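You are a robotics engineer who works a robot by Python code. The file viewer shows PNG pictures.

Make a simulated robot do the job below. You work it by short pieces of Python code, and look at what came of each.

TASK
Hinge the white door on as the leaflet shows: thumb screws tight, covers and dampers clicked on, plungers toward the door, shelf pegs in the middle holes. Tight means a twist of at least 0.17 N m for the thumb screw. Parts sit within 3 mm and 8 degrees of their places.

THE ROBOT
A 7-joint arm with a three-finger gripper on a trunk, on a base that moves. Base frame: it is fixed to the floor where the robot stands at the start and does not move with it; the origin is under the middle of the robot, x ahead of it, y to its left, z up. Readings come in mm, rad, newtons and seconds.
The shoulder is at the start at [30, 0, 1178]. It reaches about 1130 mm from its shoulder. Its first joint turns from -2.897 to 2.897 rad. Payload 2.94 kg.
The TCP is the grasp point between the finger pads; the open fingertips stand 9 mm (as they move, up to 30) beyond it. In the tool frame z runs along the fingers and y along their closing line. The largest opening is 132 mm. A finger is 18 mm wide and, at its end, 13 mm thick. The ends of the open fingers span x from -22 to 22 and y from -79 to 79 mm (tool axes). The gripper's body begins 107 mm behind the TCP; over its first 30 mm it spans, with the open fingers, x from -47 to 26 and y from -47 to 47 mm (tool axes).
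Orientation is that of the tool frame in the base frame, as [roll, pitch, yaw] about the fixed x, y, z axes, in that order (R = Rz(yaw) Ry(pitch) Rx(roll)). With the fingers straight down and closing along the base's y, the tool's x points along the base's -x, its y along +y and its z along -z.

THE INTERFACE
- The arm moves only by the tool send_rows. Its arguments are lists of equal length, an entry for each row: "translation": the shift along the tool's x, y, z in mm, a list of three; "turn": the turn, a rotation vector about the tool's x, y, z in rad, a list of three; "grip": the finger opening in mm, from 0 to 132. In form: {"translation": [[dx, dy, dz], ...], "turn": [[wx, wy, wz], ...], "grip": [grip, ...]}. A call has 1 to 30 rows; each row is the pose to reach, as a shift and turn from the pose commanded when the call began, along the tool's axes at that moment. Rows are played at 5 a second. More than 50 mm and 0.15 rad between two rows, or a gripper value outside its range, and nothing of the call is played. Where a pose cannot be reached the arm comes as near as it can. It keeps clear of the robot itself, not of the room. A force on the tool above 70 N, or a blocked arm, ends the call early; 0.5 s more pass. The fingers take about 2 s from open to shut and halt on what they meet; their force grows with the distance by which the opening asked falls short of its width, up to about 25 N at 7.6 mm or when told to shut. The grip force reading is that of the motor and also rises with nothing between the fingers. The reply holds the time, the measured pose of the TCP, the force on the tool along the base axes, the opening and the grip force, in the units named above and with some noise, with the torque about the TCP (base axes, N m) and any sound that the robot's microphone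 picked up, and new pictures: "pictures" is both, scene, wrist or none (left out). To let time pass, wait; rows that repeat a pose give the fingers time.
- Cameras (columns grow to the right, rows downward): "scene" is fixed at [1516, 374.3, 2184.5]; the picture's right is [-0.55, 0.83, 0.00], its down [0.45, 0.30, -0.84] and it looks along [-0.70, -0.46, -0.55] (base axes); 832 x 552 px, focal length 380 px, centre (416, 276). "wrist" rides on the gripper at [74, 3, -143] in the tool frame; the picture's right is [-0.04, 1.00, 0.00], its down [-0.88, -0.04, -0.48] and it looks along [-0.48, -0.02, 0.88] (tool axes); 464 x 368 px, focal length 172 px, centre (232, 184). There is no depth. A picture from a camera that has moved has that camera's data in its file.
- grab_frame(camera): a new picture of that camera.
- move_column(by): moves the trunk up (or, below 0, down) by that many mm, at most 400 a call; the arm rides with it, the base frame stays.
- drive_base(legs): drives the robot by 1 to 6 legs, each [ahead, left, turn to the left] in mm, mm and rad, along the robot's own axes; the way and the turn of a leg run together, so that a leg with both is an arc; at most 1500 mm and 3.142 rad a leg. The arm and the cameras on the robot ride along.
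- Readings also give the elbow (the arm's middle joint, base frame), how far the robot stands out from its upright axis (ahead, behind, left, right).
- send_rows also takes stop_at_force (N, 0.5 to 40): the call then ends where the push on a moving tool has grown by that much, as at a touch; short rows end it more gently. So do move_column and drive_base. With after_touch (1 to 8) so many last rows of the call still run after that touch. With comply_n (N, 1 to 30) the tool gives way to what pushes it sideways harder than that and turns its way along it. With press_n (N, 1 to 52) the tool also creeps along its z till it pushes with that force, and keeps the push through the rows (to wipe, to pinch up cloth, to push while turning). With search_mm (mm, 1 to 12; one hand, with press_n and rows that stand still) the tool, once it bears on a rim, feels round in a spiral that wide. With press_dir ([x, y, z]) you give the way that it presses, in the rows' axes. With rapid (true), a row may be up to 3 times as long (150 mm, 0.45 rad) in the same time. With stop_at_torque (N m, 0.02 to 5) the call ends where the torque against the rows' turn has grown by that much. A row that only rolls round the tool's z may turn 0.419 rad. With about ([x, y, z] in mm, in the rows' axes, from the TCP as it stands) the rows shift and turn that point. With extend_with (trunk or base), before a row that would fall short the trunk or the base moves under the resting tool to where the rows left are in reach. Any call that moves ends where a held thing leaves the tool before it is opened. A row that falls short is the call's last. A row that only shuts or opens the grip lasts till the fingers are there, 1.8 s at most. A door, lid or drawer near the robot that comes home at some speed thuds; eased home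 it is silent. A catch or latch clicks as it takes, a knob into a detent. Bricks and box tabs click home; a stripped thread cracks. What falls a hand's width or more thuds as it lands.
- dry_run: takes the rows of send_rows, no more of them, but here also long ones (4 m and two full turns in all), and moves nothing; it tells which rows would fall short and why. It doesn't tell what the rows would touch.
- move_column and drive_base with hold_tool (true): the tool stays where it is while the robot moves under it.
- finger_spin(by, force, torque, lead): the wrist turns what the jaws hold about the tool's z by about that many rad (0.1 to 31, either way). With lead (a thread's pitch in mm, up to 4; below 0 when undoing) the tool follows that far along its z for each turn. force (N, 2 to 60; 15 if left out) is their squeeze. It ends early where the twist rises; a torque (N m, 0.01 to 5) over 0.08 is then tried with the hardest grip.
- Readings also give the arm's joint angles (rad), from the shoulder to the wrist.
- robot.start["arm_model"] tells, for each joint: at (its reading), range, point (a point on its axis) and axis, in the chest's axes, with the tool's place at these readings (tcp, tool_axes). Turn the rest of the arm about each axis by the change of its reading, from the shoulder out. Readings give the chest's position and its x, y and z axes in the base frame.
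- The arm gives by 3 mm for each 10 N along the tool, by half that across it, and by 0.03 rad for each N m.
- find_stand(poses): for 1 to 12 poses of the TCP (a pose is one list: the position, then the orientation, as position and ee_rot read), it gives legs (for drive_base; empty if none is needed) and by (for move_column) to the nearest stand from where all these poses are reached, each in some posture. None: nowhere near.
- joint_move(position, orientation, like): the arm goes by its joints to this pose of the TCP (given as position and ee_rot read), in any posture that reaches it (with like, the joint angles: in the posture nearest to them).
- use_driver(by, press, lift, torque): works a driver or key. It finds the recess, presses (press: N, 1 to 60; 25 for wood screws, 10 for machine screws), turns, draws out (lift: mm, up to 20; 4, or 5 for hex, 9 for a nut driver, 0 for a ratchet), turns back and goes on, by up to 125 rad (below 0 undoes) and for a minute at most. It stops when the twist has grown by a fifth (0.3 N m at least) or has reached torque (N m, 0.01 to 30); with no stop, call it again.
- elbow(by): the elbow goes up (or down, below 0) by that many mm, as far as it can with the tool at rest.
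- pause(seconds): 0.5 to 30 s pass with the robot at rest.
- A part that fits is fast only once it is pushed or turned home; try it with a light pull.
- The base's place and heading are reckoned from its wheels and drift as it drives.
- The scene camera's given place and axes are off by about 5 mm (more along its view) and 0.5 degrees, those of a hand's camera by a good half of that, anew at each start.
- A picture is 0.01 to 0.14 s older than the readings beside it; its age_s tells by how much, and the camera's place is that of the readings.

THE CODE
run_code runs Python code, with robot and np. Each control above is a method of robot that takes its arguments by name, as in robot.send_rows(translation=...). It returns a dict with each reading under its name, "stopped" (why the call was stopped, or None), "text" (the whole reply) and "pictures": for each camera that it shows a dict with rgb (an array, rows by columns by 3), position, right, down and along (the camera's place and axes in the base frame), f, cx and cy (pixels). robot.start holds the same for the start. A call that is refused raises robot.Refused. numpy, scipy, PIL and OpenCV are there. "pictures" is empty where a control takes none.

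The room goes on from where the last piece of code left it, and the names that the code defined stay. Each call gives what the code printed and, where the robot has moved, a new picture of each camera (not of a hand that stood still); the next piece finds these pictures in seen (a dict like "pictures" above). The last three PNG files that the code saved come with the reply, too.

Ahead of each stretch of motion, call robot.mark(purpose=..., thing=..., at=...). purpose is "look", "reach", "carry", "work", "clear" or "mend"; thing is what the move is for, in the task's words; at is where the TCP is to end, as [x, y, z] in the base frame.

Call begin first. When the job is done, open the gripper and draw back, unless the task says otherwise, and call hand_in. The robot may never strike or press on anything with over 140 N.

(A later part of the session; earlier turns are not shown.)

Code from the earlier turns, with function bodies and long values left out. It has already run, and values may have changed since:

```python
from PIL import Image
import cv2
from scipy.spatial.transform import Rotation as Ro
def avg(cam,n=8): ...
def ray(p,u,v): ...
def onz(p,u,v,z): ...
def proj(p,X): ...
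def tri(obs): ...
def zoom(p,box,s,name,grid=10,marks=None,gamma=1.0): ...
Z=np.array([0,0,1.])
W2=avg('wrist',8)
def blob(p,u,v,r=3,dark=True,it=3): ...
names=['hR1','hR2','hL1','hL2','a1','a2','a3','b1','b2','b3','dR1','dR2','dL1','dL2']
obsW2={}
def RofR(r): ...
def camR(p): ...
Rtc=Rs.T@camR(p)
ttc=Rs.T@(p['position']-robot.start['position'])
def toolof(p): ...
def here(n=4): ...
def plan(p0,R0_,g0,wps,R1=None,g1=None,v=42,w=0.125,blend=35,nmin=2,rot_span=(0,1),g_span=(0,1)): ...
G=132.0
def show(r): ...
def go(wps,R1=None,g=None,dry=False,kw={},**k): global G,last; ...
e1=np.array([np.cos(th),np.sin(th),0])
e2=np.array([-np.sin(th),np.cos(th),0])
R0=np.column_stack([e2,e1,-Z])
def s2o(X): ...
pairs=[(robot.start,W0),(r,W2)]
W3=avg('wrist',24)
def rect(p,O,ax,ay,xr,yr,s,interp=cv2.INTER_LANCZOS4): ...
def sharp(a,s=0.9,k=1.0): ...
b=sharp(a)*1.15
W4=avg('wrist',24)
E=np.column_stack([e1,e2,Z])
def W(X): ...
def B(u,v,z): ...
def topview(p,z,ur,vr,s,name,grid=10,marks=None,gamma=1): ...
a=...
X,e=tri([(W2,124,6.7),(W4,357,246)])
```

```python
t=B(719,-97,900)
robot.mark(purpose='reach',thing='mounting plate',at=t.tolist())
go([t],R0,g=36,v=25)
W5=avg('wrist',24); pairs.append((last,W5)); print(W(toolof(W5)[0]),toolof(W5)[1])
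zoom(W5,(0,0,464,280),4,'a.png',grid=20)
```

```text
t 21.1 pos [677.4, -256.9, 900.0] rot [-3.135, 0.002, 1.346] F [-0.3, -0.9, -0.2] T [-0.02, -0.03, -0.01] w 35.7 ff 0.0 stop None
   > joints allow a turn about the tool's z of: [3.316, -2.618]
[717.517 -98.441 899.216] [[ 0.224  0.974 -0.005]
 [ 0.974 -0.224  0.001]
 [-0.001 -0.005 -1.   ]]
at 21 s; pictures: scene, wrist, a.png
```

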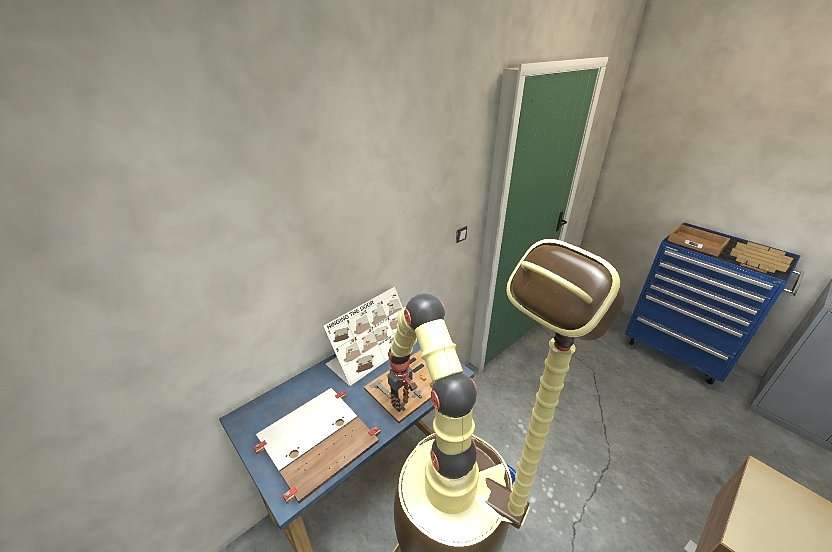

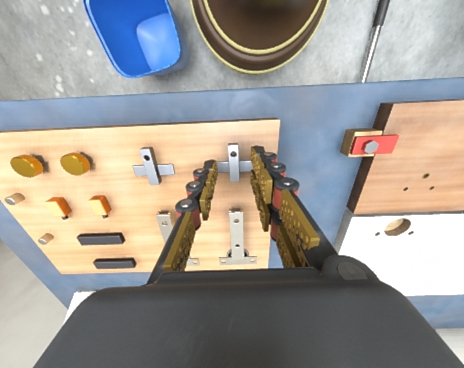

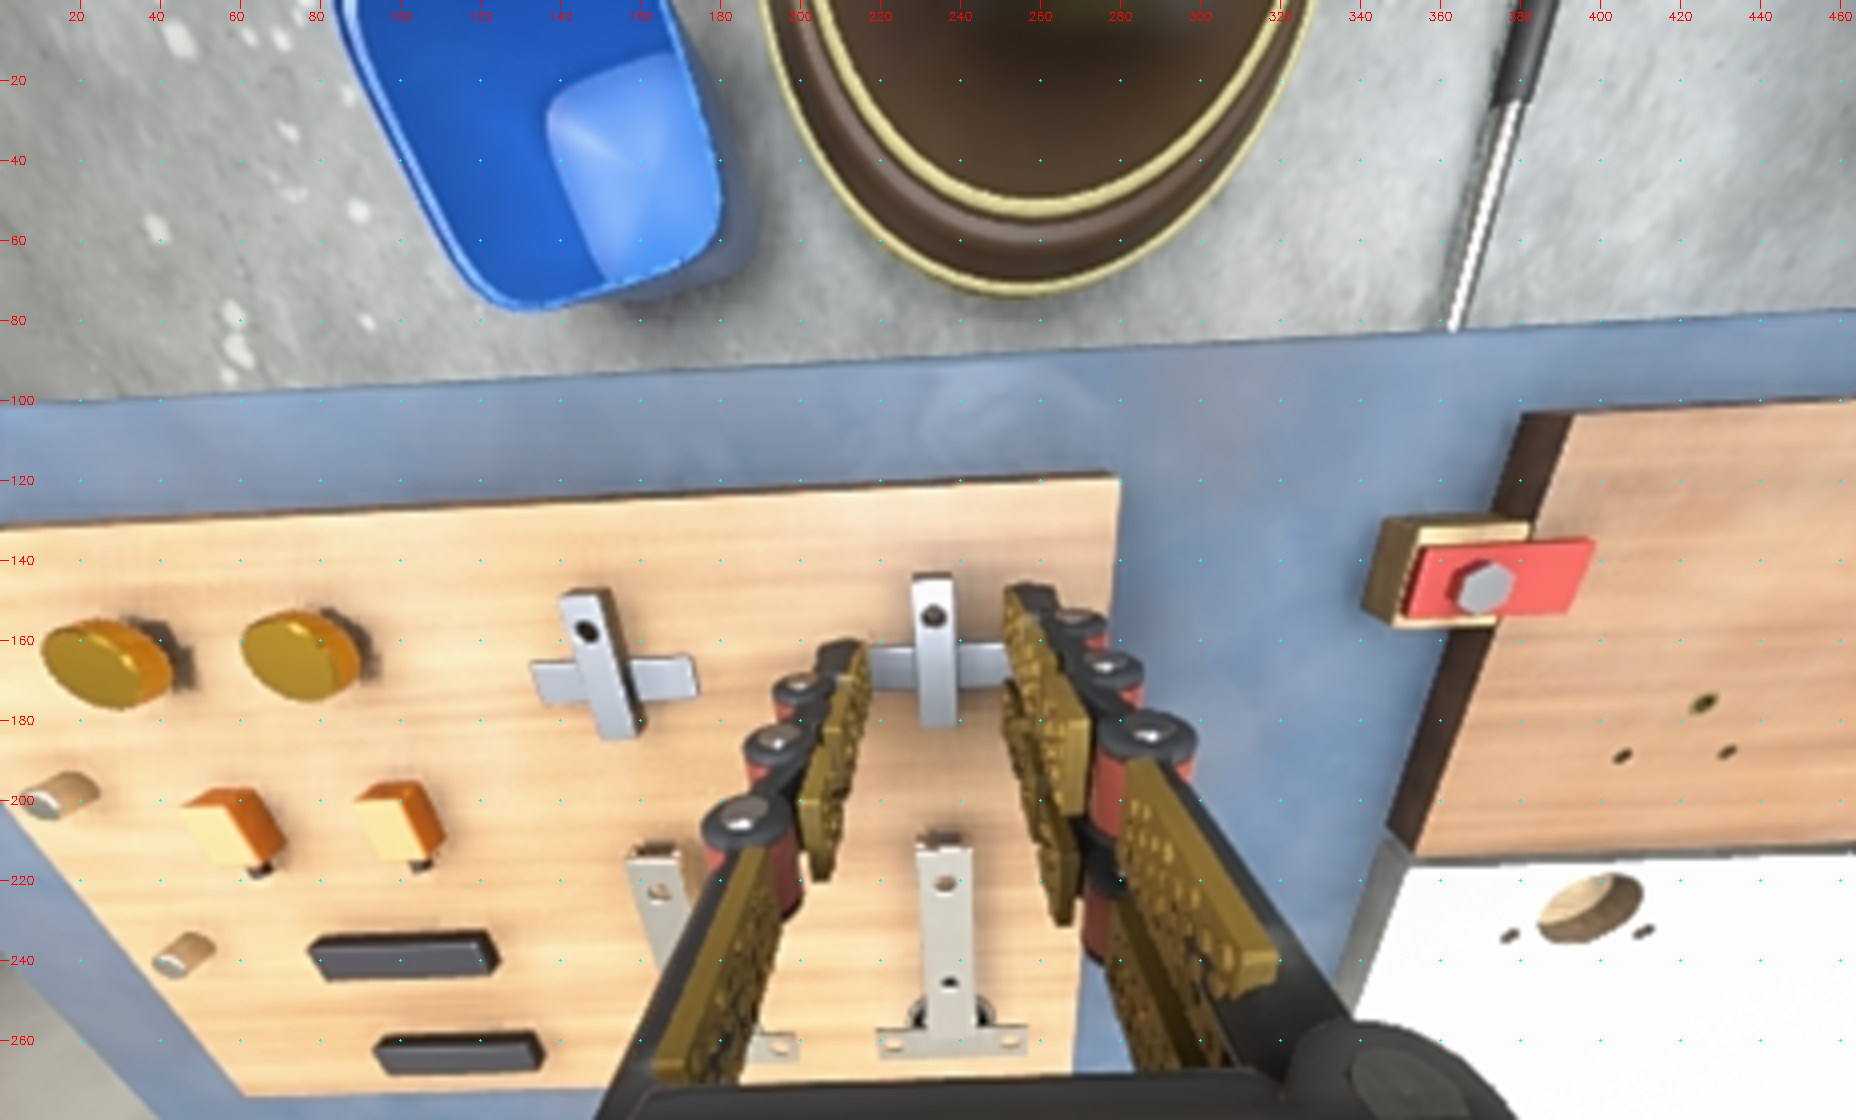

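```python
zoom(W5,(190,130,290,230),12,'a.png',grid=5)
zoom(W4,(285,140,355,220),12,'b.png',grid=5)
zoom(W3,(120,155,185,225),12,'c.png',grid=5)
for n,a,b in [('plateL hole',(282.3,41.3),(233.4,154)),('plateR hole',(185.8,47.5),(146.8,157.6)),('hingeL hole',(276.5,135.8),(236.4,220.7)),('hingeL d',(274.3,171.3),(237.4,245.8)),('hingeR hole',(198.4,139.8),(164.7,222.7)),('fl1',(254.7,197.5),(223.3,261)),('fl2',(286.5,196),(252.8,260)),('bdcorner',(79,217),(61,273.7)),('wing',(213,76),(174.7,174)),('wing2',(167.3,64),(132.5,165.7)),('dR1',(424.5,158.2),(377.5,233.8)),('dR2',(461.3,156.3),(411,232.8))]:
    X,e=tri([(W4,*a),(W5,*b)]); print(n,W(X),e)
```

```text
plateL hole [719.588 -83.966 865.816] [array([0.25 , 0.122]), array([-0.255, -0.111])]
plateR hole [625.178 -84.352 865.554] [array([0.432, 0.303]), array([-0.46 , -0.154])]
hingeL hole [ 720.159 -174.259  867.735] [array([0.194, 0.074]), array([-0.199, -0.093])]
hingeL d [ 720.472 -221.122  867.537] [array([-0.006, -0.009]), array([-0.021, -0.003])]
hingeR hole [ 625.063 -174.583  867.372] [array([0.137, 0.059]), array([-0.164, -0.044])]
fl1 [ 696.379 -269.399  855.144] [array([-0.036, -0.021]), array([0.003, 0.012])]
fl2 [ 744.845 -269.115  854.859] [array([-0.134, -0.07 ]), array([0.093, 0.071])]
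bdcorner [ 408.997 -294.059  854.368] [array([0.3  , 0.018]), array([-0.318,  0.016])]
wing [ 648.715 -108.712  857.664] [array([0.218, 0.129]), array([-0.242, -0.084])]
wing2 [601.839 -95.881 858.339] [array([0.499, 0.316]), array([-0.526, -0.154])]
dR1 [ 925.285 -216.531  856.184] [array([-0.231, -0.072]), array([0.198, 0.099])]
dR2 [ 972.375 -215.825  856.82 ] [array([-0.508, -0.115]), array([0.433, 0.193])]
at 21 s; pictures: a.png, b.png, c.png
```

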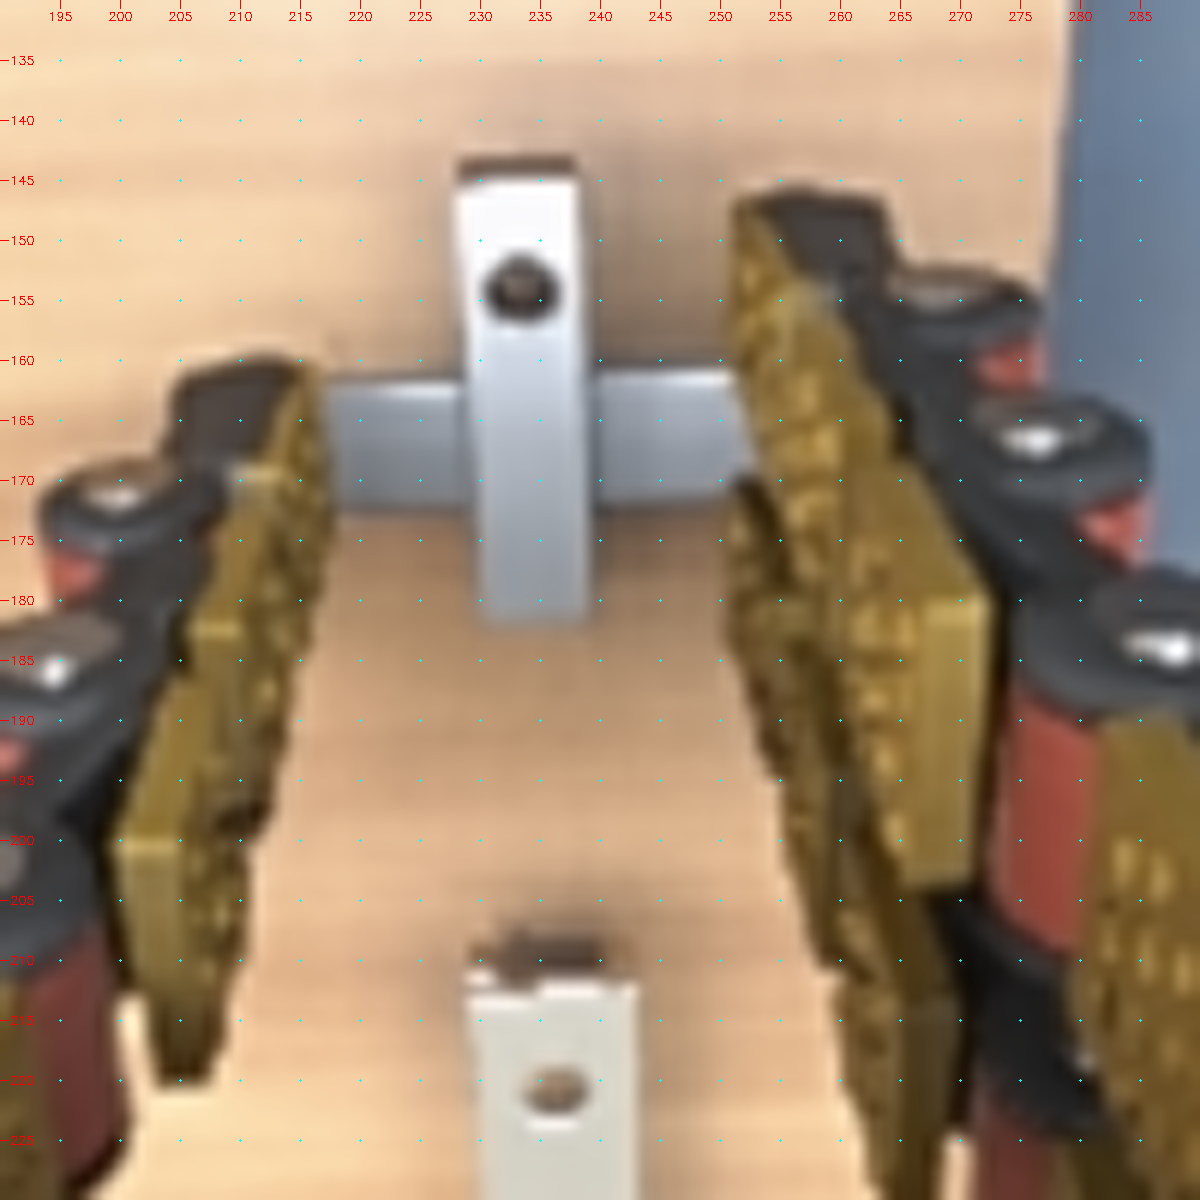

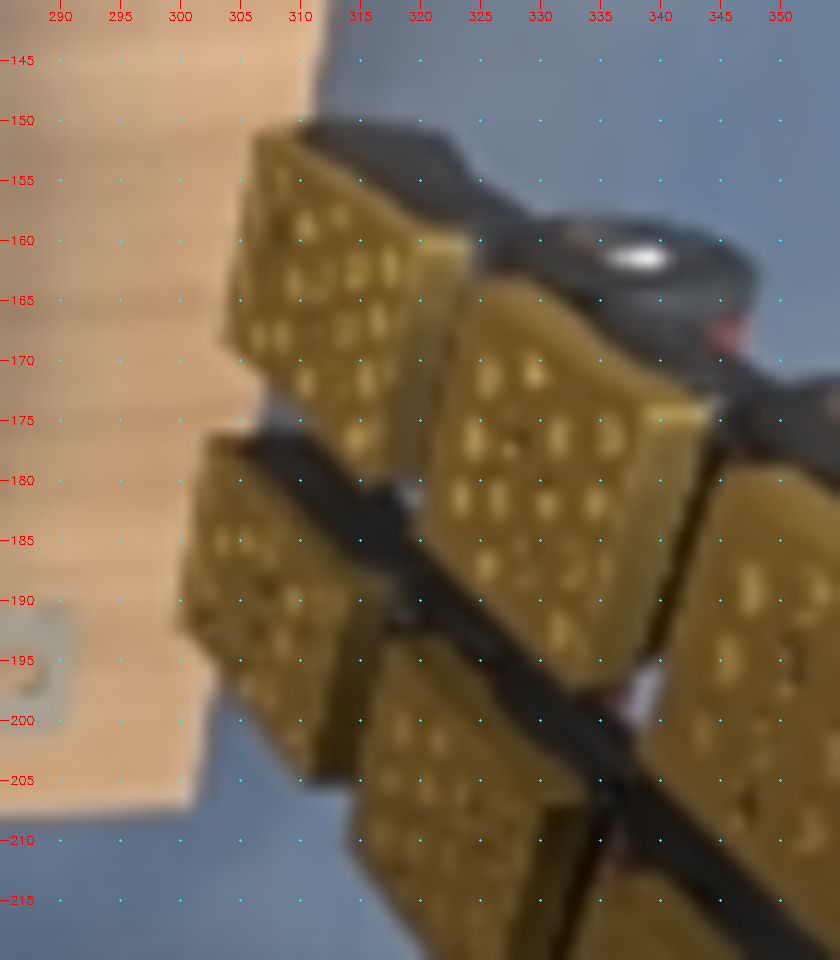

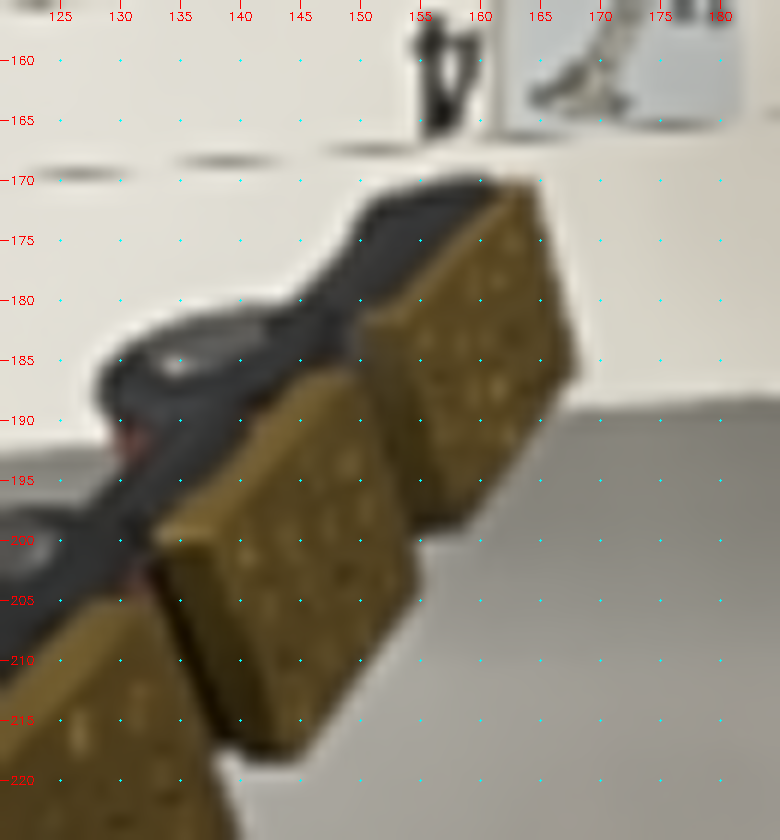

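```python
from scipy.optimize import least_squares
def refit_tc():
    global Rtc,ttc
    Rs_=[RofR(r).T@camR(p) for r,p in pairs]; Rtc=Ro.from_matrix(Rs_).mean().as_matrix()
    ts=np.array([(camR(p)@Rtc.T).T@(p['position']-np.array(r['position'])) for r,p in pairs]); ttc=np.median(ts,0); return ts
print(refit_tc(),Rtc,ttc)
HE=np.zeros(6)
def cor(p,he=None,d=None):
    he=HE if he is None else he
    t,R=toolof(p)
    if d is not None: t=t+d[:3]; R=Ro.from_rotvec(d[3:]).as_matrix()@R
    Rc=R@Ro.from_rotvec(he[3:6]).as_matrix()@Rtc
    q=dict(p); q['position']=t+R@(ttc+he[:3]); q['right'],q['down'],q['along']=Rc.T; return q
def toolcam(he=None):
    he=HE if he is None else he
    Rc=Ro.from_rotvec(he[3:6]).as_matrix()@Rtc
    return dict(position=ttc+he[:3],right=Rc[:,0],down=Rc[:,1],along=Rc[:,2],f=172.4,cx=232.,cy=184.)
pads=[((22,66,9),(306.2,151)),((4,66,9),(303.4,168.7)),((-4,66,9),(302.3,176.2)),((-22,66,9),(299.7,192.3)),((9,-66,9),(164.5,170)),((-9,-66,9),(168.2,186.5))]
def onax(p,u,v,ax,val):
    d=ray(p,u,v); return p['position']+d*(val-p['position'][ax])/d[ax]
tc=toolcam()
for X,uv in pads: print(X,proj(tc,X)-uv,onax(tc,*uv,2,9))
pads2=[(22,(251,146.8)),(-4,(250.5,170.5)),(-22,(250.5,185)),(9,(216.5,160.3)),(-9,(218,176))]
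for x,uv in pads2: print(onax(tc,*uv,0,x))
```

```text
[[  73.904    3.528 -144.395]
 [  73.89     3.881 -144.035]
 [  72.798    3.176 -142.148]
 [  74.545    3.257 -143.773]
 [  73.399    3.22  -143.608]] [[-0.044 -0.879 -0.475]
 [ 0.999 -0.039 -0.02 ]
 [-0.001 -0.475  0.88 ]] [  73.89     3.257 -143.773]
(22, 66, 9) [-3.385  0.828] [22.651 68.97   9.   ]
(4, 66, 9) [-3.409  1.178] [ 5.098 69.099  9.   ]
(-4, 66, 9) [-3.474  1.118] [-2.917 69.243  9.   ]
(-22, 66, 9) [-3.313  0.602] [-21.419  69.328   9.   ]
(9, -66, 9) [-1.299  0.654] [  9.627 -64.589   9.   ]
(-9, -66, 9) [-0.868  0.377] [ -8.604 -65.023   9.   ]
[22.    20.873 31.937]
[-4.    20.369 30.089]
[-22.     20.465  29.714]
[  9.    -16.105  31.384]
[ -9.    -15.863  29.848]
at 21 s; pictures: none, as the robot has not moved
```

```python
views={'W2':W2,'W4':W4,'W5':W5}
OBS={}
def add(n,v,uv): OBS.setdefault(n,{})[v]=np.array(uv,float)
for n in names: add(n,'W2',obsW2[n])
for n,a,b in [('pLh',(282.3,41.3),(233.4,154.1)),('pRh',(185.8,47.5),(146.8,157.6)),('gLh',(276.5,135.8),(236.3,221.1)),('gLd',(274.3,171.3),(237.4,245.8)),('gRh',(198.4,139.8),(164.7,222.9)),('fl1',(254.7,197.5),(223.3,261)),('fl2',(286.5,196),(252.8,260)),('bdc',(79,217),(61,273.7)),('wing',(213,76),(174.7,174)),('wing2',(167.3,64),(132.5,165.7))]:
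    add(n,'W4',a); add(n,'W5',b)
for n,a in[('dR1',(424.5,158.2)),('dR2',(461.3,156.3))]: add(n,'W4',blob(W4,*a,r=4.5) if n=='dR1' else a)
for n,a in[('dR1',(377.5,233.8)),('dR2',(411,232.8)),('hR1',(405.7,189)),('hR2',(431.8,188))]: add(n,'W5',blob(W5,*a,r=4))
add('insR','W2',(249.2,79.2)); add('insR','W5',(426,175.8)); add('insL','W2',(232.5,162.7))
def BA(verbose=True):
    global HE,PT,DV
    ks=[k for k in OBS if len(OBS[k])>1]; vs=[v for v in views if any(v in OBS[k] for k in ks)]
    X0=np.array([tri([(cor(views[v]),*uv) for v,uv in OBS[k].items()])[0] for k in ks])
    idx={v:[i for i,k in enumerate(ks) if v in OBS[k]] for v in vs}; uvs={v:np.array([OBS[ks[i]][v] for i in idx[v]]) for v in vs}
    def res(x):
        he=x[:6]; dv=x[8:8+6*len(vs)].reshape(-1,6); X=x[8+6*len(vs):].reshape(-1,3)
        out=[he[:3]/2.5,he[3:]/0.005,[x[6]/1.0,x[7]/0.7],(dv[:,:3]/0.3).ravel(),(dv[:,3:]/0.0008).ravel()]
        tc=toolcam(he)
        for P,uv in pads: out.append((proj(tc,np.array(P)+[0,np.sign(P[1])*x[6],x[7]])-uv)/0.4)
        for v,d in zip(vs,dv): out.append(((proj(cor(views[v],he,d),X[idx[v]])-uvs[v])/0.25).ravel())
        return np.concatenate(out)
    s=least_squares(res,np.r_[HE,0,0,np.zeros(6*len(vs)),X0.ravel()],x_scale='jac',loss='soft_l1',f_scale=2)
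    HE=s.x[:6]; DV=dict(zip(vs,s.x[8:8+6*len(vs)].reshape(-1,6))); PT=dict(zip(ks,W(s.x[8+6*len(vs):].reshape(-1,3))))
    sd=np.sqrt(np.diag(np.linalg.inv(s.jac.T@s.jac)))
    print('HE',HE[:3],HE[3:]*1000,'sd',sd[:3],sd[3:6]*1000,s.x[6:8],'rms',np.sqrt(np.mean(s.fun**2)))
    if verbose:
        for v in vs: print(v,DV[v][:3],DV[v][3:]*1000)
        for k in ks: print(k,PT[k])
BA()
tc=toolcam()
for x,uv in pads2: print(onax(tc,*uv,0,x))
topview(cor(W4),866,(685,755),(-130,-60),12,'a.png',grid=5)
topview(cor(W5),866,(685,755),(-130,-60),12,'b.png',grid=5)
```

```text
HE [-0.111 -1.766  0.464] [ 0.821 -4.258  3.295] sd [0.803 0.784 1.125] [3.477 2.768 2.449] [ 0.876 -0.044] rms 0.35629003686591537
W2 [-0.042  0.011 -0.024] [0.032 0.073 0.045]
W4 [-0.05  -0.244 -0.167] [-0.045  0.186 -0.526]
W5 [0.092 0.23  0.195] [-0.142 -0.139  0.387]
hR1 [ 931.922 -143.174  855.276]
hR2 [ 964.026 -143.127  855.036]
dR1 [ 923.845 -219.295  855.535]
dR2 [ 971.983 -219.035  855.418]
pLh [717.711 -85.253 864.531]
pRh [623.041 -85.192 864.729]
gLh [ 717.727 -175.439  868.302]
gLd [ 718.068 -222.41   867.583]
gRh [ 622.923 -175.354  867.873]
fl1 [ 693.795 -270.421  855.683]
fl2 [ 742.303 -270.529  855.112]
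bdc [ 406.905 -293.732  855.519]
wing [ 646.537 -109.767  856.875]
wing2 [599.669 -96.664 857.706]
insR [ 948.252 -125.446  855.057]
[22.   18.49 29.14]
[-4.    18.01  28.234]
[-22.     18.082  28.162]
[  9.    -17.991  29.443]
[ -9.    -17.862  28.313]
at 21 s; pictures: a.png, b.png
```

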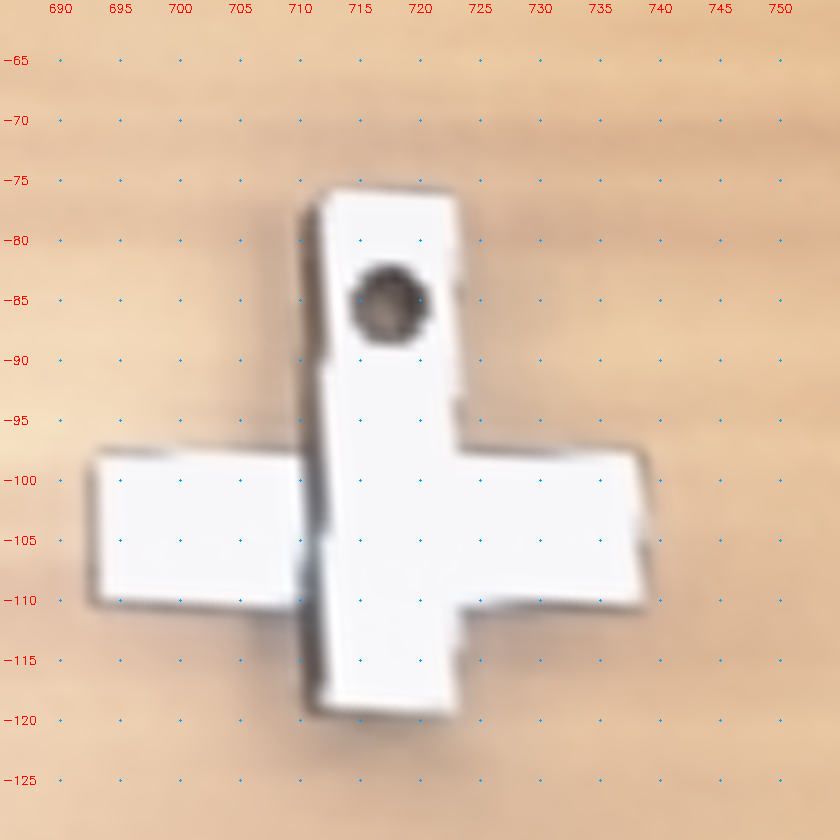

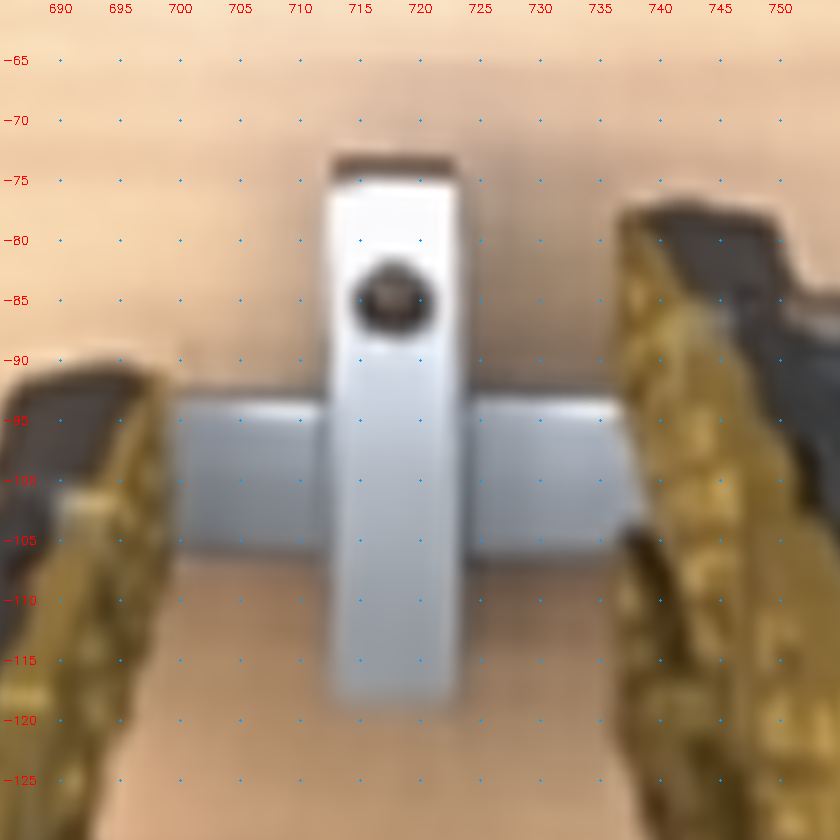

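```python
def st(n=1):
    p,R=here(n); print('W',W(p),'tilt/yaw mrad (u,v,z)',W(Ro.from_matrix(R@R0.T).as_rotvec())*1000); return W(p)
def grip(g,n=1,**kw):
    global G,last
    last=robot.send_rows(translation=[[0,0,0]]*n,turn=[[0,0,0]]*n,grip=[g]*n,**kw); G=g; show(last); return last
t=B(717.7,-97.5,887.5)
robot.mark(purpose='reach',thing='mounting plate',at=t.tolist())
go([t],R0,g=22,v=5,kw=dict(stop_at_force=4)); st()
W6=avg('wrist',16); pairs.append((last,W6))
zoom(W6,(190,130,290,230),10,'a.png',grid=5)
```

```text
t 22.5 pos [676.7, -257.7, 889.7] rot [3.141, 0.001, 1.345] F [-0.5, -0.8, 0.3] T [0.02, 0.04, 0.01] w 21.4 ff 0.0 stop None
   > joints allow a turn about the tool's z of: [3.316, -2.618]
W [717.738 -97.877 888.34 ] tilt/yaw mrad (u,v,z) [-1.53  -0.051  2.279]
at 23 s; pictures: scene, wrist, a.png
```

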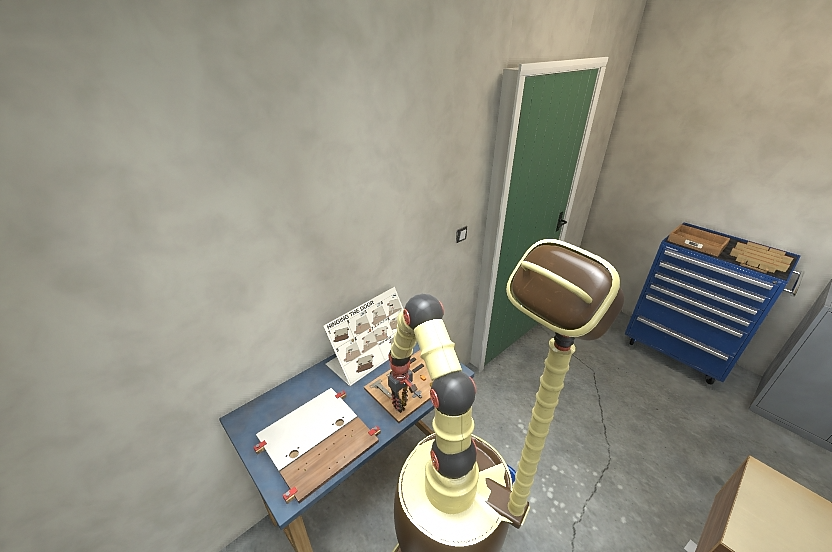

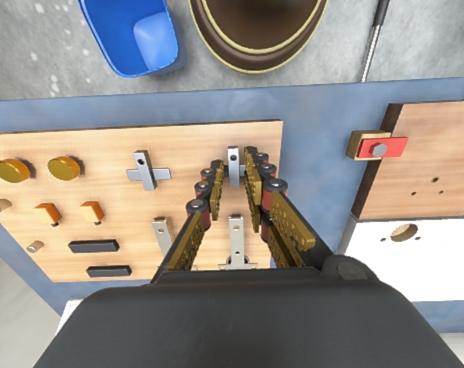

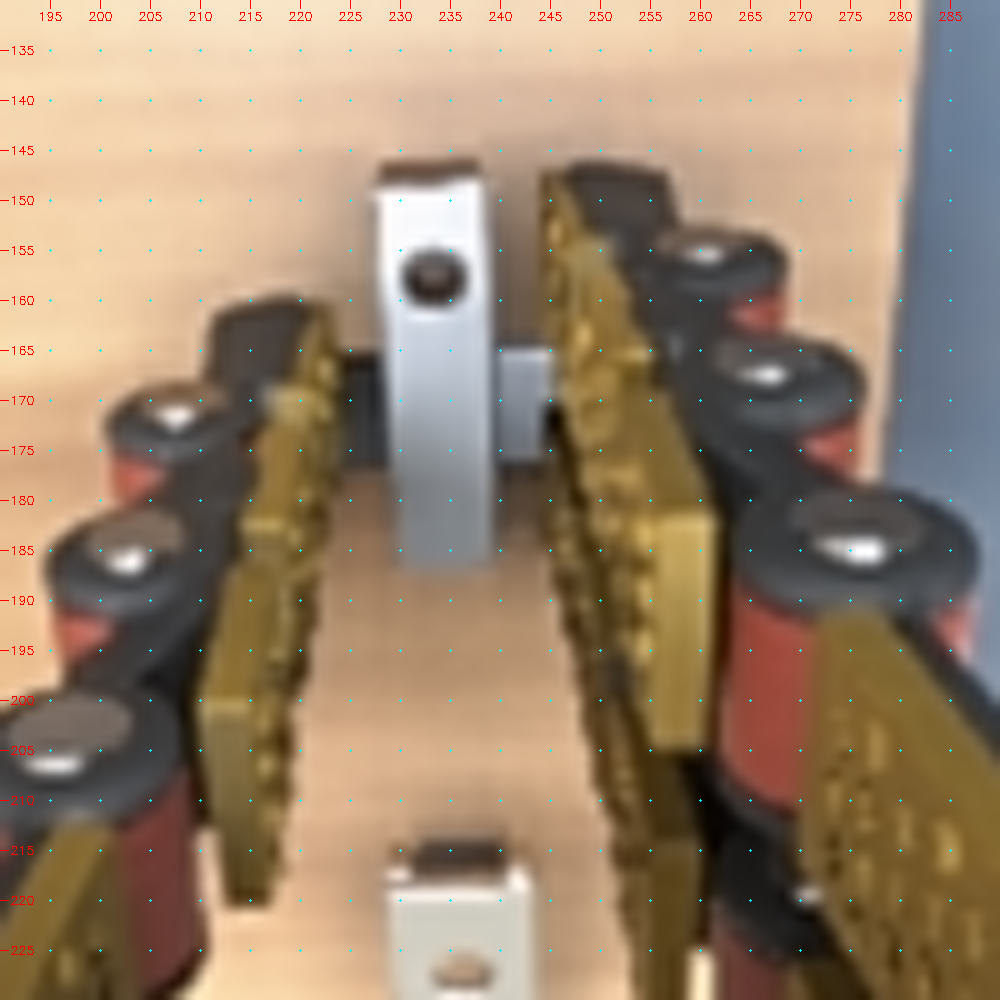

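```python
grip(0,2); gp=st()
W7=avg('wrist',16); pairs.append((last,W7))
zoom(W7,(190,130,290,230),10,'a.png',grid=5)
print(blob(W6,233.3,157.7,r=4),blob(W7,233.3,157.7,r=4))
```

```text
t 23.7 pos [676.9, -257.2, 889.4] rot [3.141, -0.001, 1.345] F [0.3, -0.4, -0.8] T [0.0, -0.01, 0.01] w 11.1 ff 25.0 stop None
   > mean force: [0.21, 0.04, 0.2]
   > joints allow a turn about the tool's z of: [3.316, -2.618]
W [717.751 -97.331 887.957] tilt/yaw mrad (u,v,z) [-0.442 -0.724  2.367]
(np.float64(233.48977197521208), np.float64(158.11407685630053)) (np.float64(233.55810595205716), np.float64(158.1745211463886))
at 24 s; pictures: scene, wrist, a.png
```

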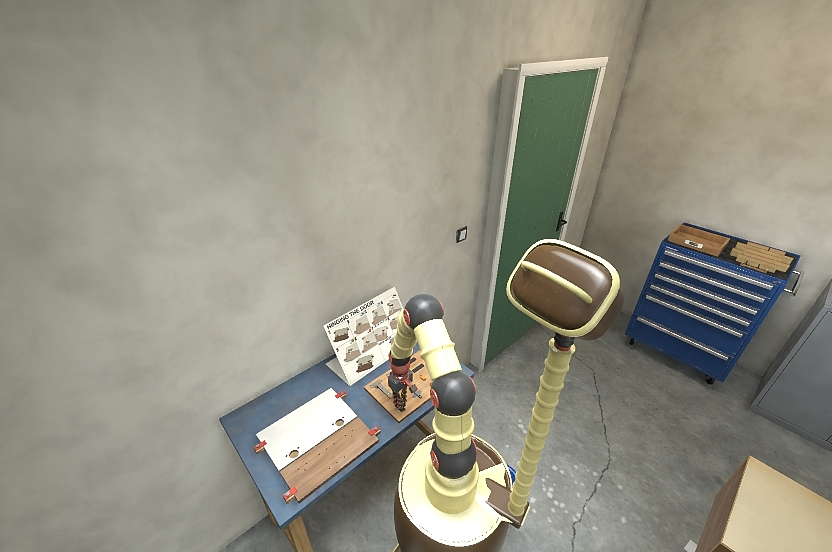

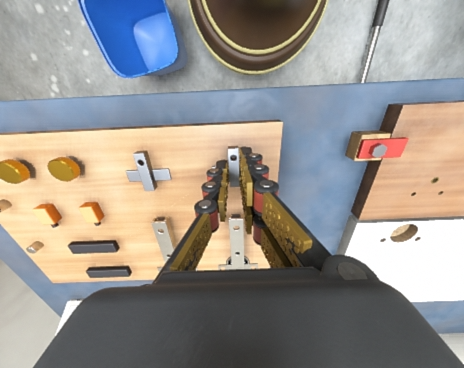

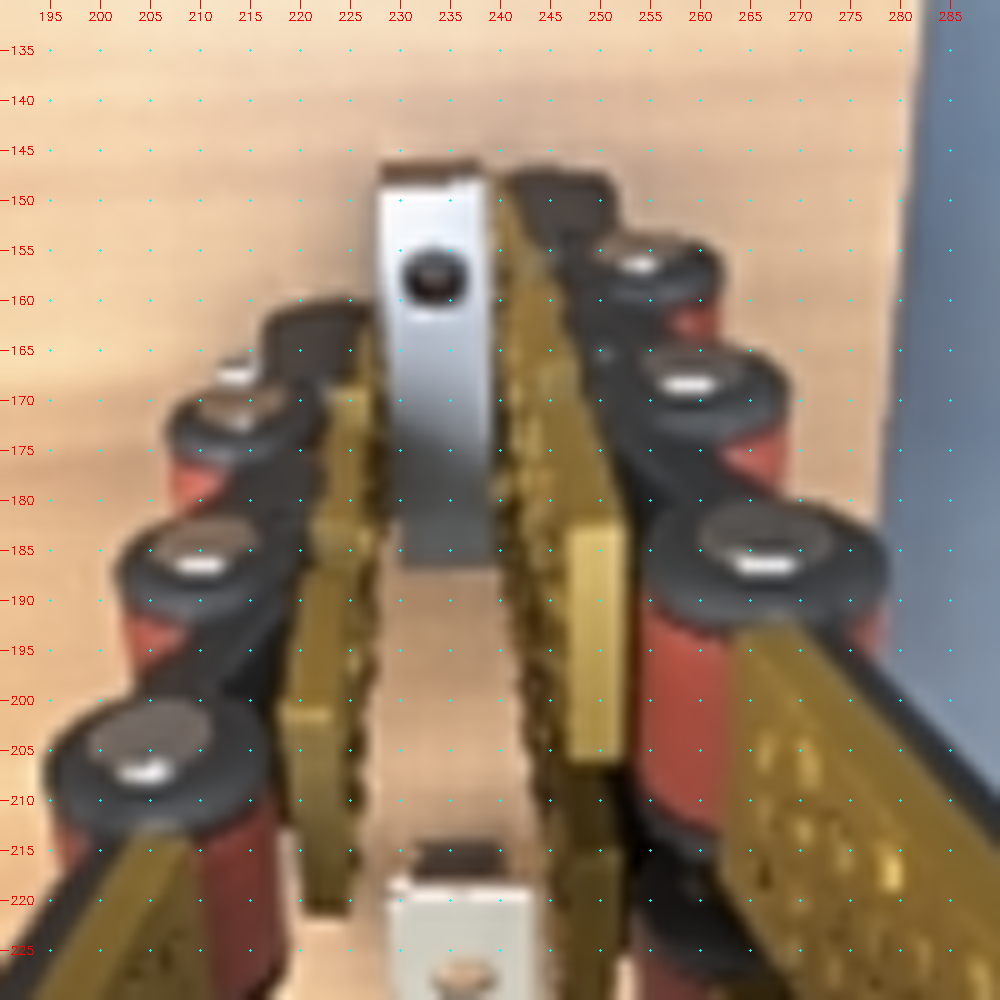

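```python
robot.mark(purpose='carry',thing='mounting plate',at=B(1148,-137.6,888).tolist())
def go2(segs,dry=False,kw={}):
    # chain several planned stretches into one call
    global G,last
    p0,Rc=here(1); T=[];Tu=[];Gr=[]; p=p0;R=Rc;g=G
    for s in segs:
        s=dict(s); wps=s.pop('wps'); R1=s.pop('R',None); g1=s.pop('g',None)
        if s.pop('raw',False):
            rows=dict(translation=[(np.array(x)-p)@R for x in wps],turn=[[0,0,0]]*len(wps),grip=[g if g1 is None else g1]*len(wps))
        else: rows=plan(p,R,g,wps,R1,g1,**s)
        for t,w_,gg in zip(rows['translation'],rows['turn'],rows['grip']):
            P=p+R@np.array(t); Rr=R@Ro.from_rotvec(w_).as_matrix()
            T.append(((P-p0)@Rc).tolist()); Tu.append(Ro.from_matrix(Rc.T@Rr).as_rotvec().tolist()); Gr.append(float(gg))
        p,R,g=P,Rr,gg
    if dry: print(len(Gr),robot.dry_run(translation=T,turn=Tu,grip=Gr)['text']); return
    last=robot.send_rows(translation=T,turn=Tu,grip=Gr,**kw); G=Gr[-1]; show(last); return last
def up(*dz):
    p,_=here(1); return dict(wps=[p+Z*d for d in dz],raw=True)
def snap(name,n=16):
    p=avg('wrist',n); views[name]=p; pairs.append((last,p)); return p
views['W6']=W6;views['W7']=W7
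go2([up(2,6,12),dict(wps=[B(718,-97.5,928),B(950,-125,928),B(1080,-138,912)],R=R0,blend=20)]); st()
W8=snap('W8'); zoom(W8,(0,60,400,260),4,'a.png',grid=20)
print(blob(W8,233.3,157.7,r=4))
```

```text
t 27.9 pos [1016.7, -378.0, 912.5] rot [3.141, -0.001, 1.345] F [-0.1, -1.1, -0.5] T [0.0, -0.01, -0.01] w 11.1 ff 25.0 stop None
   > joints allow a turn about the tool's z of: [2.443, -3.316]
W [1076.001 -138.377  910.857] tilt/yaw mrad (u,v,z) [-1.763 -0.148  3.176]
(np.float64(233.49776305013802), np.float64(158.04641670963633))
at 28 s; pictures: scene, wrist, a.png
```

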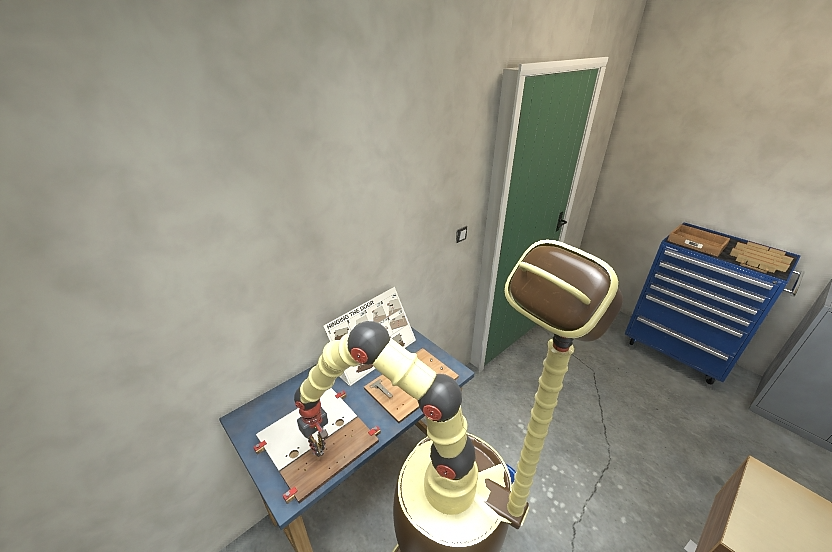

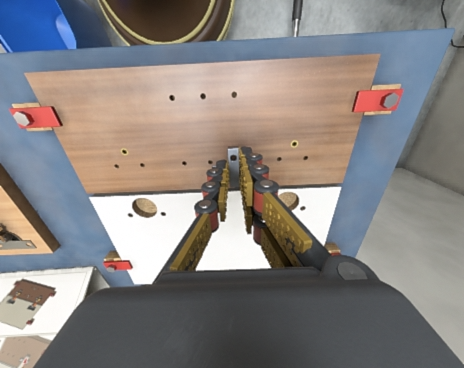

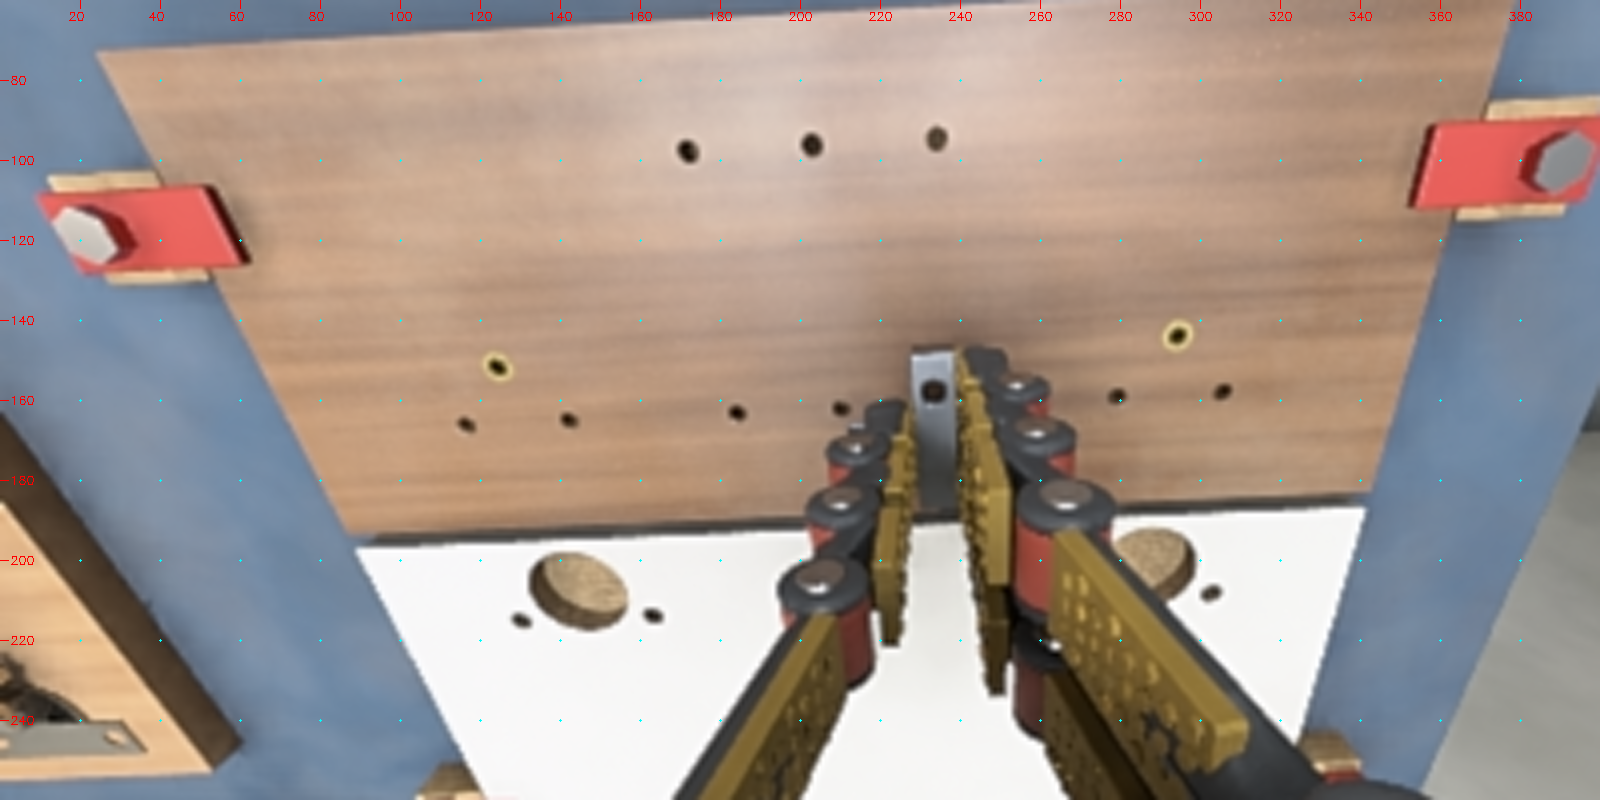

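```python
def blob2(p,u,v,r=4,it=3,sat=0.6):
    # centroid of a dark spot, clipped so that shading inside it does not bias it
    x0=max(0,int(u)-15);y0=max(0,int(v)-15); g=p['rgb'][y0:y0+31,x0:x0+31].astype(float).mean(2)
    yy,xx=np.mgrid[y0:y0+g.shape[0],x0:x0+g.shape[1]]
    for _ in range(it):
        d=np.hypot(xx+.5-u,yy+.5-v); bg=np.median(g[(d>r)&(d<r+1.5)]); w=(bg-g)*(d<=r)
        w=np.clip(w,0.15*w.max(),sat*w.max())-0.15*w.max()
        u=((xx+.5)*w).sum()/w.sum(); v=((yy+.5)*w).sum()/w.sum()
    return np.array([u,v])
for n,uv in dict(hR1=(116.5,166),hR2=(142.3,165),a1=(184.3,163.2),b1=(172,97.7),b2=(203,96.2),b3=(234.2,94.6),hL1=(279.2,159),hL2=(305.7,157.8),dR1=(130.4,215),dR2=(163.3,213.7),dL2=(302.8,208.3)).items(): add(n,'W8',blob2(W8,*uv))
add('a2','W8',blob2(W8,210.2,162.2,r=3)); add('insR','W8',blob2(W8,124.3,151.7,r=2.8)); add('insL','W8',blob2(W8,294.4,143.8,r=2.8))
refit_tc(); print(ttc)
BA()
```

```text
[  74.312    3.531 -142.967]
HE [-1.07  -3.058  0.036] [-3.625 -1.894 -0.386] sd [0.736 0.478 1.033] [1.842 2.286 1.478] [ 0.702 -0.001] rms 0.3930514614741128
W2 [-0.146  0.17  -0.054] [0.387 0.318 0.161]
W4 [ 0.024 -0.282 -0.405] [-0.008  0.345 -0.4  ]
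W5 [0.024 0.492 0.285] [-0.134 -0.086  0.395]
W8 [ 0.096 -0.33   0.136] [-0.158  0.06   0.071]
hR1 [ 931.551 -142.501  856.608]
hR2 [ 963.515 -142.302  856.613]
hL1 [1131.953 -142.118  854.985]
hL2 [1164.27  -142.168  854.577]
a1 [1015.506 -142.16   856.332]
a2 [1047.661 -141.909  857.139]
b1 [1015.31   -70.243  856.834]
b2 [1047.478  -70.12   857.694]
b3 [1079.177  -69.989  857.518]
dR1 [ 923.841 -218.641  856.615]
dR2 [ 971.94  -218.248  856.758]
dL2 [1172.471 -218.276  855.011]
pLh [717.3   -85.525 864.969]
pRh [622.613 -85.819 864.701]
gLh [ 717.649 -175.758  868.45 ]
gLd [ 718.173 -222.768  867.59 ]
gRh [ 622.791 -176.055  867.55 ]
fl1 [ 694.119 -270.909  855.423]
fl2 [ 742.657 -270.804  855.095]
bdc [ 406.848 -295.505  853.768]
wing [ 646.239 -110.296  856.879]
wing2 [599.299 -97.367 857.527]
insR [ 947.475 -124.643  856.832]
insL [1148.012 -124.13   854.914]
at 28 s; pictures: none, as the robot has not moved
```

```python
ts=refit_tc()
for (r_,p_),t_ in zip(pairs,ts): print(t_,Ro.from_matrix(RofR(r_).T@camR(p_)@Rtc.T).as_rotvec()*1000)
print(seen['wrist']['position'],W8['position'])
PANEL=set(names+['insR','insL'])
def BA(verbose=True,sp=0.5,sr=0.0015):
    global HE,PT,DV,ZP
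    ks=[k for k in OBS if len(OBS[k])>1 or k in PANEL]; vs=[v for v in views if any(v in OBS[k] for k in ks)]
    X0=np.array([tri([(cor(views[v]),*uv) for v,uv in OBS[k].items()])[0] if len(OBS[k])>1 else [onz(cor(views[v]),*uv,856) for v,uv in OBS[k].items()][0] for k in ks])
    idx={v:[i for i,k in enumerate(ks) if v in OBS[k]] for v in vs}; uvs={v:np.array([OBS[ks[i]][v] for i in idx[v]]) for v in vs}
    ip=[i for i,k in enumerate(ks) if k in PANEL]; n0=9; n1=n0+6*len(vs)
    def res(x):
        he=x[:6]; dv=x[n0:n1].reshape(-1,6); X=x[n1:].reshape(-1,3)
        out=[he[:3]/2.5,he[3:]/0.005,[x[6]/1.0,x[7]/0.7],(dv[:,:3]/sp).ravel(),(dv[:,3:]/sr).ravel(),(X[ip,2]-x[8])/0.15]
        tc=toolcam(he)
        for P,uv in pads: out.append((proj(tc,np.array(P)+[0,np.sign(P[1])*x[6],x[7]])-uv)/0.4)
        for v,d in zip(vs,dv): out.append(((proj(cor(views[v],he,d),X[idx[v]])-uvs[v])/0.18).ravel())
        return np.concatenate(out)
    s=least_squares(res,np.r_[HE,0,0,856,np.zeros(6*len(vs)),X0.ravel()],x_scale='jac',loss='soft_l1',f_scale=2)
    HE=s.x[:6]; ZP=s.x[8]; DV=dict(zip(vs,s.x[n0:n1].reshape(-1,6))); PT=dict(zip(ks,W(s.x[n1:].reshape(-1,3))))
    sd=np.sqrt(np.diag(np.linalg.inv(s.jac.T@s.jac)))
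    print('HE',HE[:3],HE[3:]*1000,'sd',sd[:3],sd[3:6]*1000,s.x[6:9],'rms',np.sqrt(np.mean(s.fun**2)))
    if verbose:
        for v in vs: print(v,W(DV[v][:3]),W(DV[v][3:])*1000)
        for k in ks: print(k,PT[k])
BA()
def V(n): return cor(views[n],d=DV.get(n))
print('hole in tool',onax(toolcam(),233.45,157.8,2,23.5))
for k in('hL1','hL2','insL'): print(k,W(onz(cor(W8),*OBS[k]['W8'],ZP)))
st()
```

```text
[  73.991    3.502 -144.351] [ 0.982  0.037 -1.37 ]
[  73.977    3.854 -143.991] [0.178 2.653 4.385]
[  72.884    3.149 -142.104] [-0.633 -1.163 -1.272]
[  74.632    3.23  -143.728] [-0.705 -0.001  0.882]
[  73.485    3.194 -143.564] [-0.358  1.434  0.209]
[  74.971    3.644 -142.37 ] [ 0.435  0.062 -0.616]
[  74.984    3.574 -142.286] [-0.237 -0.85  -0.704]
[  75.205    3.561 -142.087] [ 0.339 -2.171 -1.514]
[1036.9 -305.3 1054.5] [1036.9 -305.3 1054.5]
HE [-0.965 -3.134  0.028] [-3.79  -2.395 -0.176] sd [0.638 0.415 1.082] [1.667 1.947 1.628] [  0.7     0.    856.697] rms 0.3882269441680713
W2 [-0.244  0.147 -0.15 ] [0.425 0.626 1.6  ]
W4 [ 0.08  -0.23  -0.508] [ 0.126  0.407 -0.742]
W5 [-0.129  0.533  0.326] [-0.418  0.089  0.608]
W8 [ 0.288 -0.436  0.305] [-0.462 -0.355 -0.658]
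hR1 [ 931.549 -142.54   856.67 ]
hR2 [ 963.523 -142.349  856.675]
hL1 [1131.586 -141.802  856.687]
hL2 [1163.523 -141.748  856.686]
a1 [1015.596 -142.182  856.69 ]
a2 [1047.666 -142.176  856.715]
a3 [1079.59  -141.706  856.697]
b1 [1015.348  -70.326  856.693]
b2 [1047.47   -70.224  856.706]
b3 [1079.324  -70.115  856.704]
dR1 [ 923.789 -218.725  856.672]
dR2 [ 971.939 -218.375  856.735]
dL1 [1124.085 -217.896  856.697]
dL2 [1171.837 -217.589  856.682]
pLh [717.231 -85.509 864.998]
pRh [622.603 -85.77  864.854]
gLh [ 717.535 -175.674  868.633]
gLd [ 718.039 -222.618  867.845]
gRh [ 622.791 -175.878  867.862]
fl1 [ 693.992 -270.62   855.813]
fl2 [ 742.483 -270.607  855.403]
bdc [ 407.769 -294.604  854.639]
wing [ 646.203 -110.239  857.052]
wing2 [599.326 -97.301 857.737]
insR [ 947.504 -124.685  856.755]
insL [1147.527 -123.919  856.691]
hole in tool [13.045  0.057 23.5  ]
hL1 [1131.179 -141.116  856.697]
hL2 [1163.041 -141.031  856.697]
insL [1147.143 -123.293  856.697]
W [1075.701 -138.712  911.619] tilt/yaw mrad (u,v,z) [-1.171 -0.255  2.609]
at 28 s; pictures: none, as the robot has not moved
```

```python
for vn in('W5','W6','W7'):
    p=cor(views[vn]); o=[]
    for k in('hR1','hR2','dR1','dR2','pRh','gLd'):
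        uv=proj(p,B(*PT[k])); o.append(blob2(p,*uv,r=4.5)-uv)
    print(vn,np.array(o).ravel())
print([ (r_['position'],toolof(p_)[0]) for r_,p_ in pairs[4:]])
```

```text
W5 [-0.459  0.391 -0.537  0.375 -0.203  0.106 -0.509  0.185  0.46   0.623  0.164 -0.1  ]
W6 [ 0.285  0.311  0.579  0.099  0.421  0.212  0.097  0.256 -0.421  0.128 -0.062  0.146]
W7 [ 0.302  0.239  0.449  0.164  0.201  0.24   0.107  0.267 -0.347  0.175  0.176  0.034]
[([677.4, -256.9, 900.0], array([ 676.89 , -257.631,  900.6  ])), ([676.7, -257.7, 889.7], array([ 676.957, -257.083,  889.102])), ([676.9, -257.2, 889.4], array([ 677.092, -256.555,  888.719])), ([1016.7, -378.0, 912.5], array([1016.928, -377.137,  911.619]))]
at 28 s; pictures: none, as the robot has not moved
```

```python
def loc(p,keys,r=4,verbose=True):
    d=np.zeros(6)
    for it in range(2):
        q=cor(p,d=d); uv=np.array([blob2(p,*proj(q,B(*PT[k])),r=(2.8 if k.startswith('ins') else r)) for k in keys]); X=np.array([B(*PT[k]) for k in keys])
        s=least_squares(lambda d:np.r_[((proj(cor(p,d=d),X)-uv)/0.15).ravel(),d[:3]/0.7,d[3:]/0.002],d,x_scale='jac',loss='soft_l1',f_scale=2); d=s.x
    t,R=toolof(p); t=t+d[:3]; R=Ro.from_rotvec(d[3:]).as_matrix()@R
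    if verbose: print('loc: TCP',W(t),'rot',W(Ro.from_matrix(R@R0.T).as_rotvec())*1000,'corr',W(d[:3]),W(d[3:])*1000,'res px',np.abs(s.fun[:-6]).reshape(-1,2).max(1)*.15)
    return d,W(t),R
def Rz(a): return Ro.from_euler('z',a).as_matrix()
RP=Rz(0.0034)@R0
go([B(1130,-137,911),B(1147.2,-136.5,903)],RP,v=20); st()
W9=snap('W9'); zoom(W9,(100,80,340,260),6,'a.png',grid=20)
d,t,R=loc(W9,['a1','a2','a3','b1','b2','b3','hR2','insR','dR2'])
```

```text
t 29.6 pos [1089.9, -393.2, 903.0] rot [-3.141, 0.0, 1.347] F [0.2, 0.5, 0.0] T [0.01, 0.02, 0.01] w 11.1 ff 25.1 stop None
   > joints allow a turn about the tool's z of: [2.443, -3.491]
W [1149.908 -138.208  904.81 ] tilt/yaw mrad (u,v,z) [0.442 2.685 3.677]
loc: TCP [1150.315 -137.722  903.897] rot [0.226 1.038 2.612] corr [ 0.407  0.487 -0.912] [-0.214 -1.648 -1.065] res px [0.016 0.15  0.134 0.06  0.061 0.043 0.135 0.153 0.05 ]
at 30 s; pictures: scene, wrist, a.png
```

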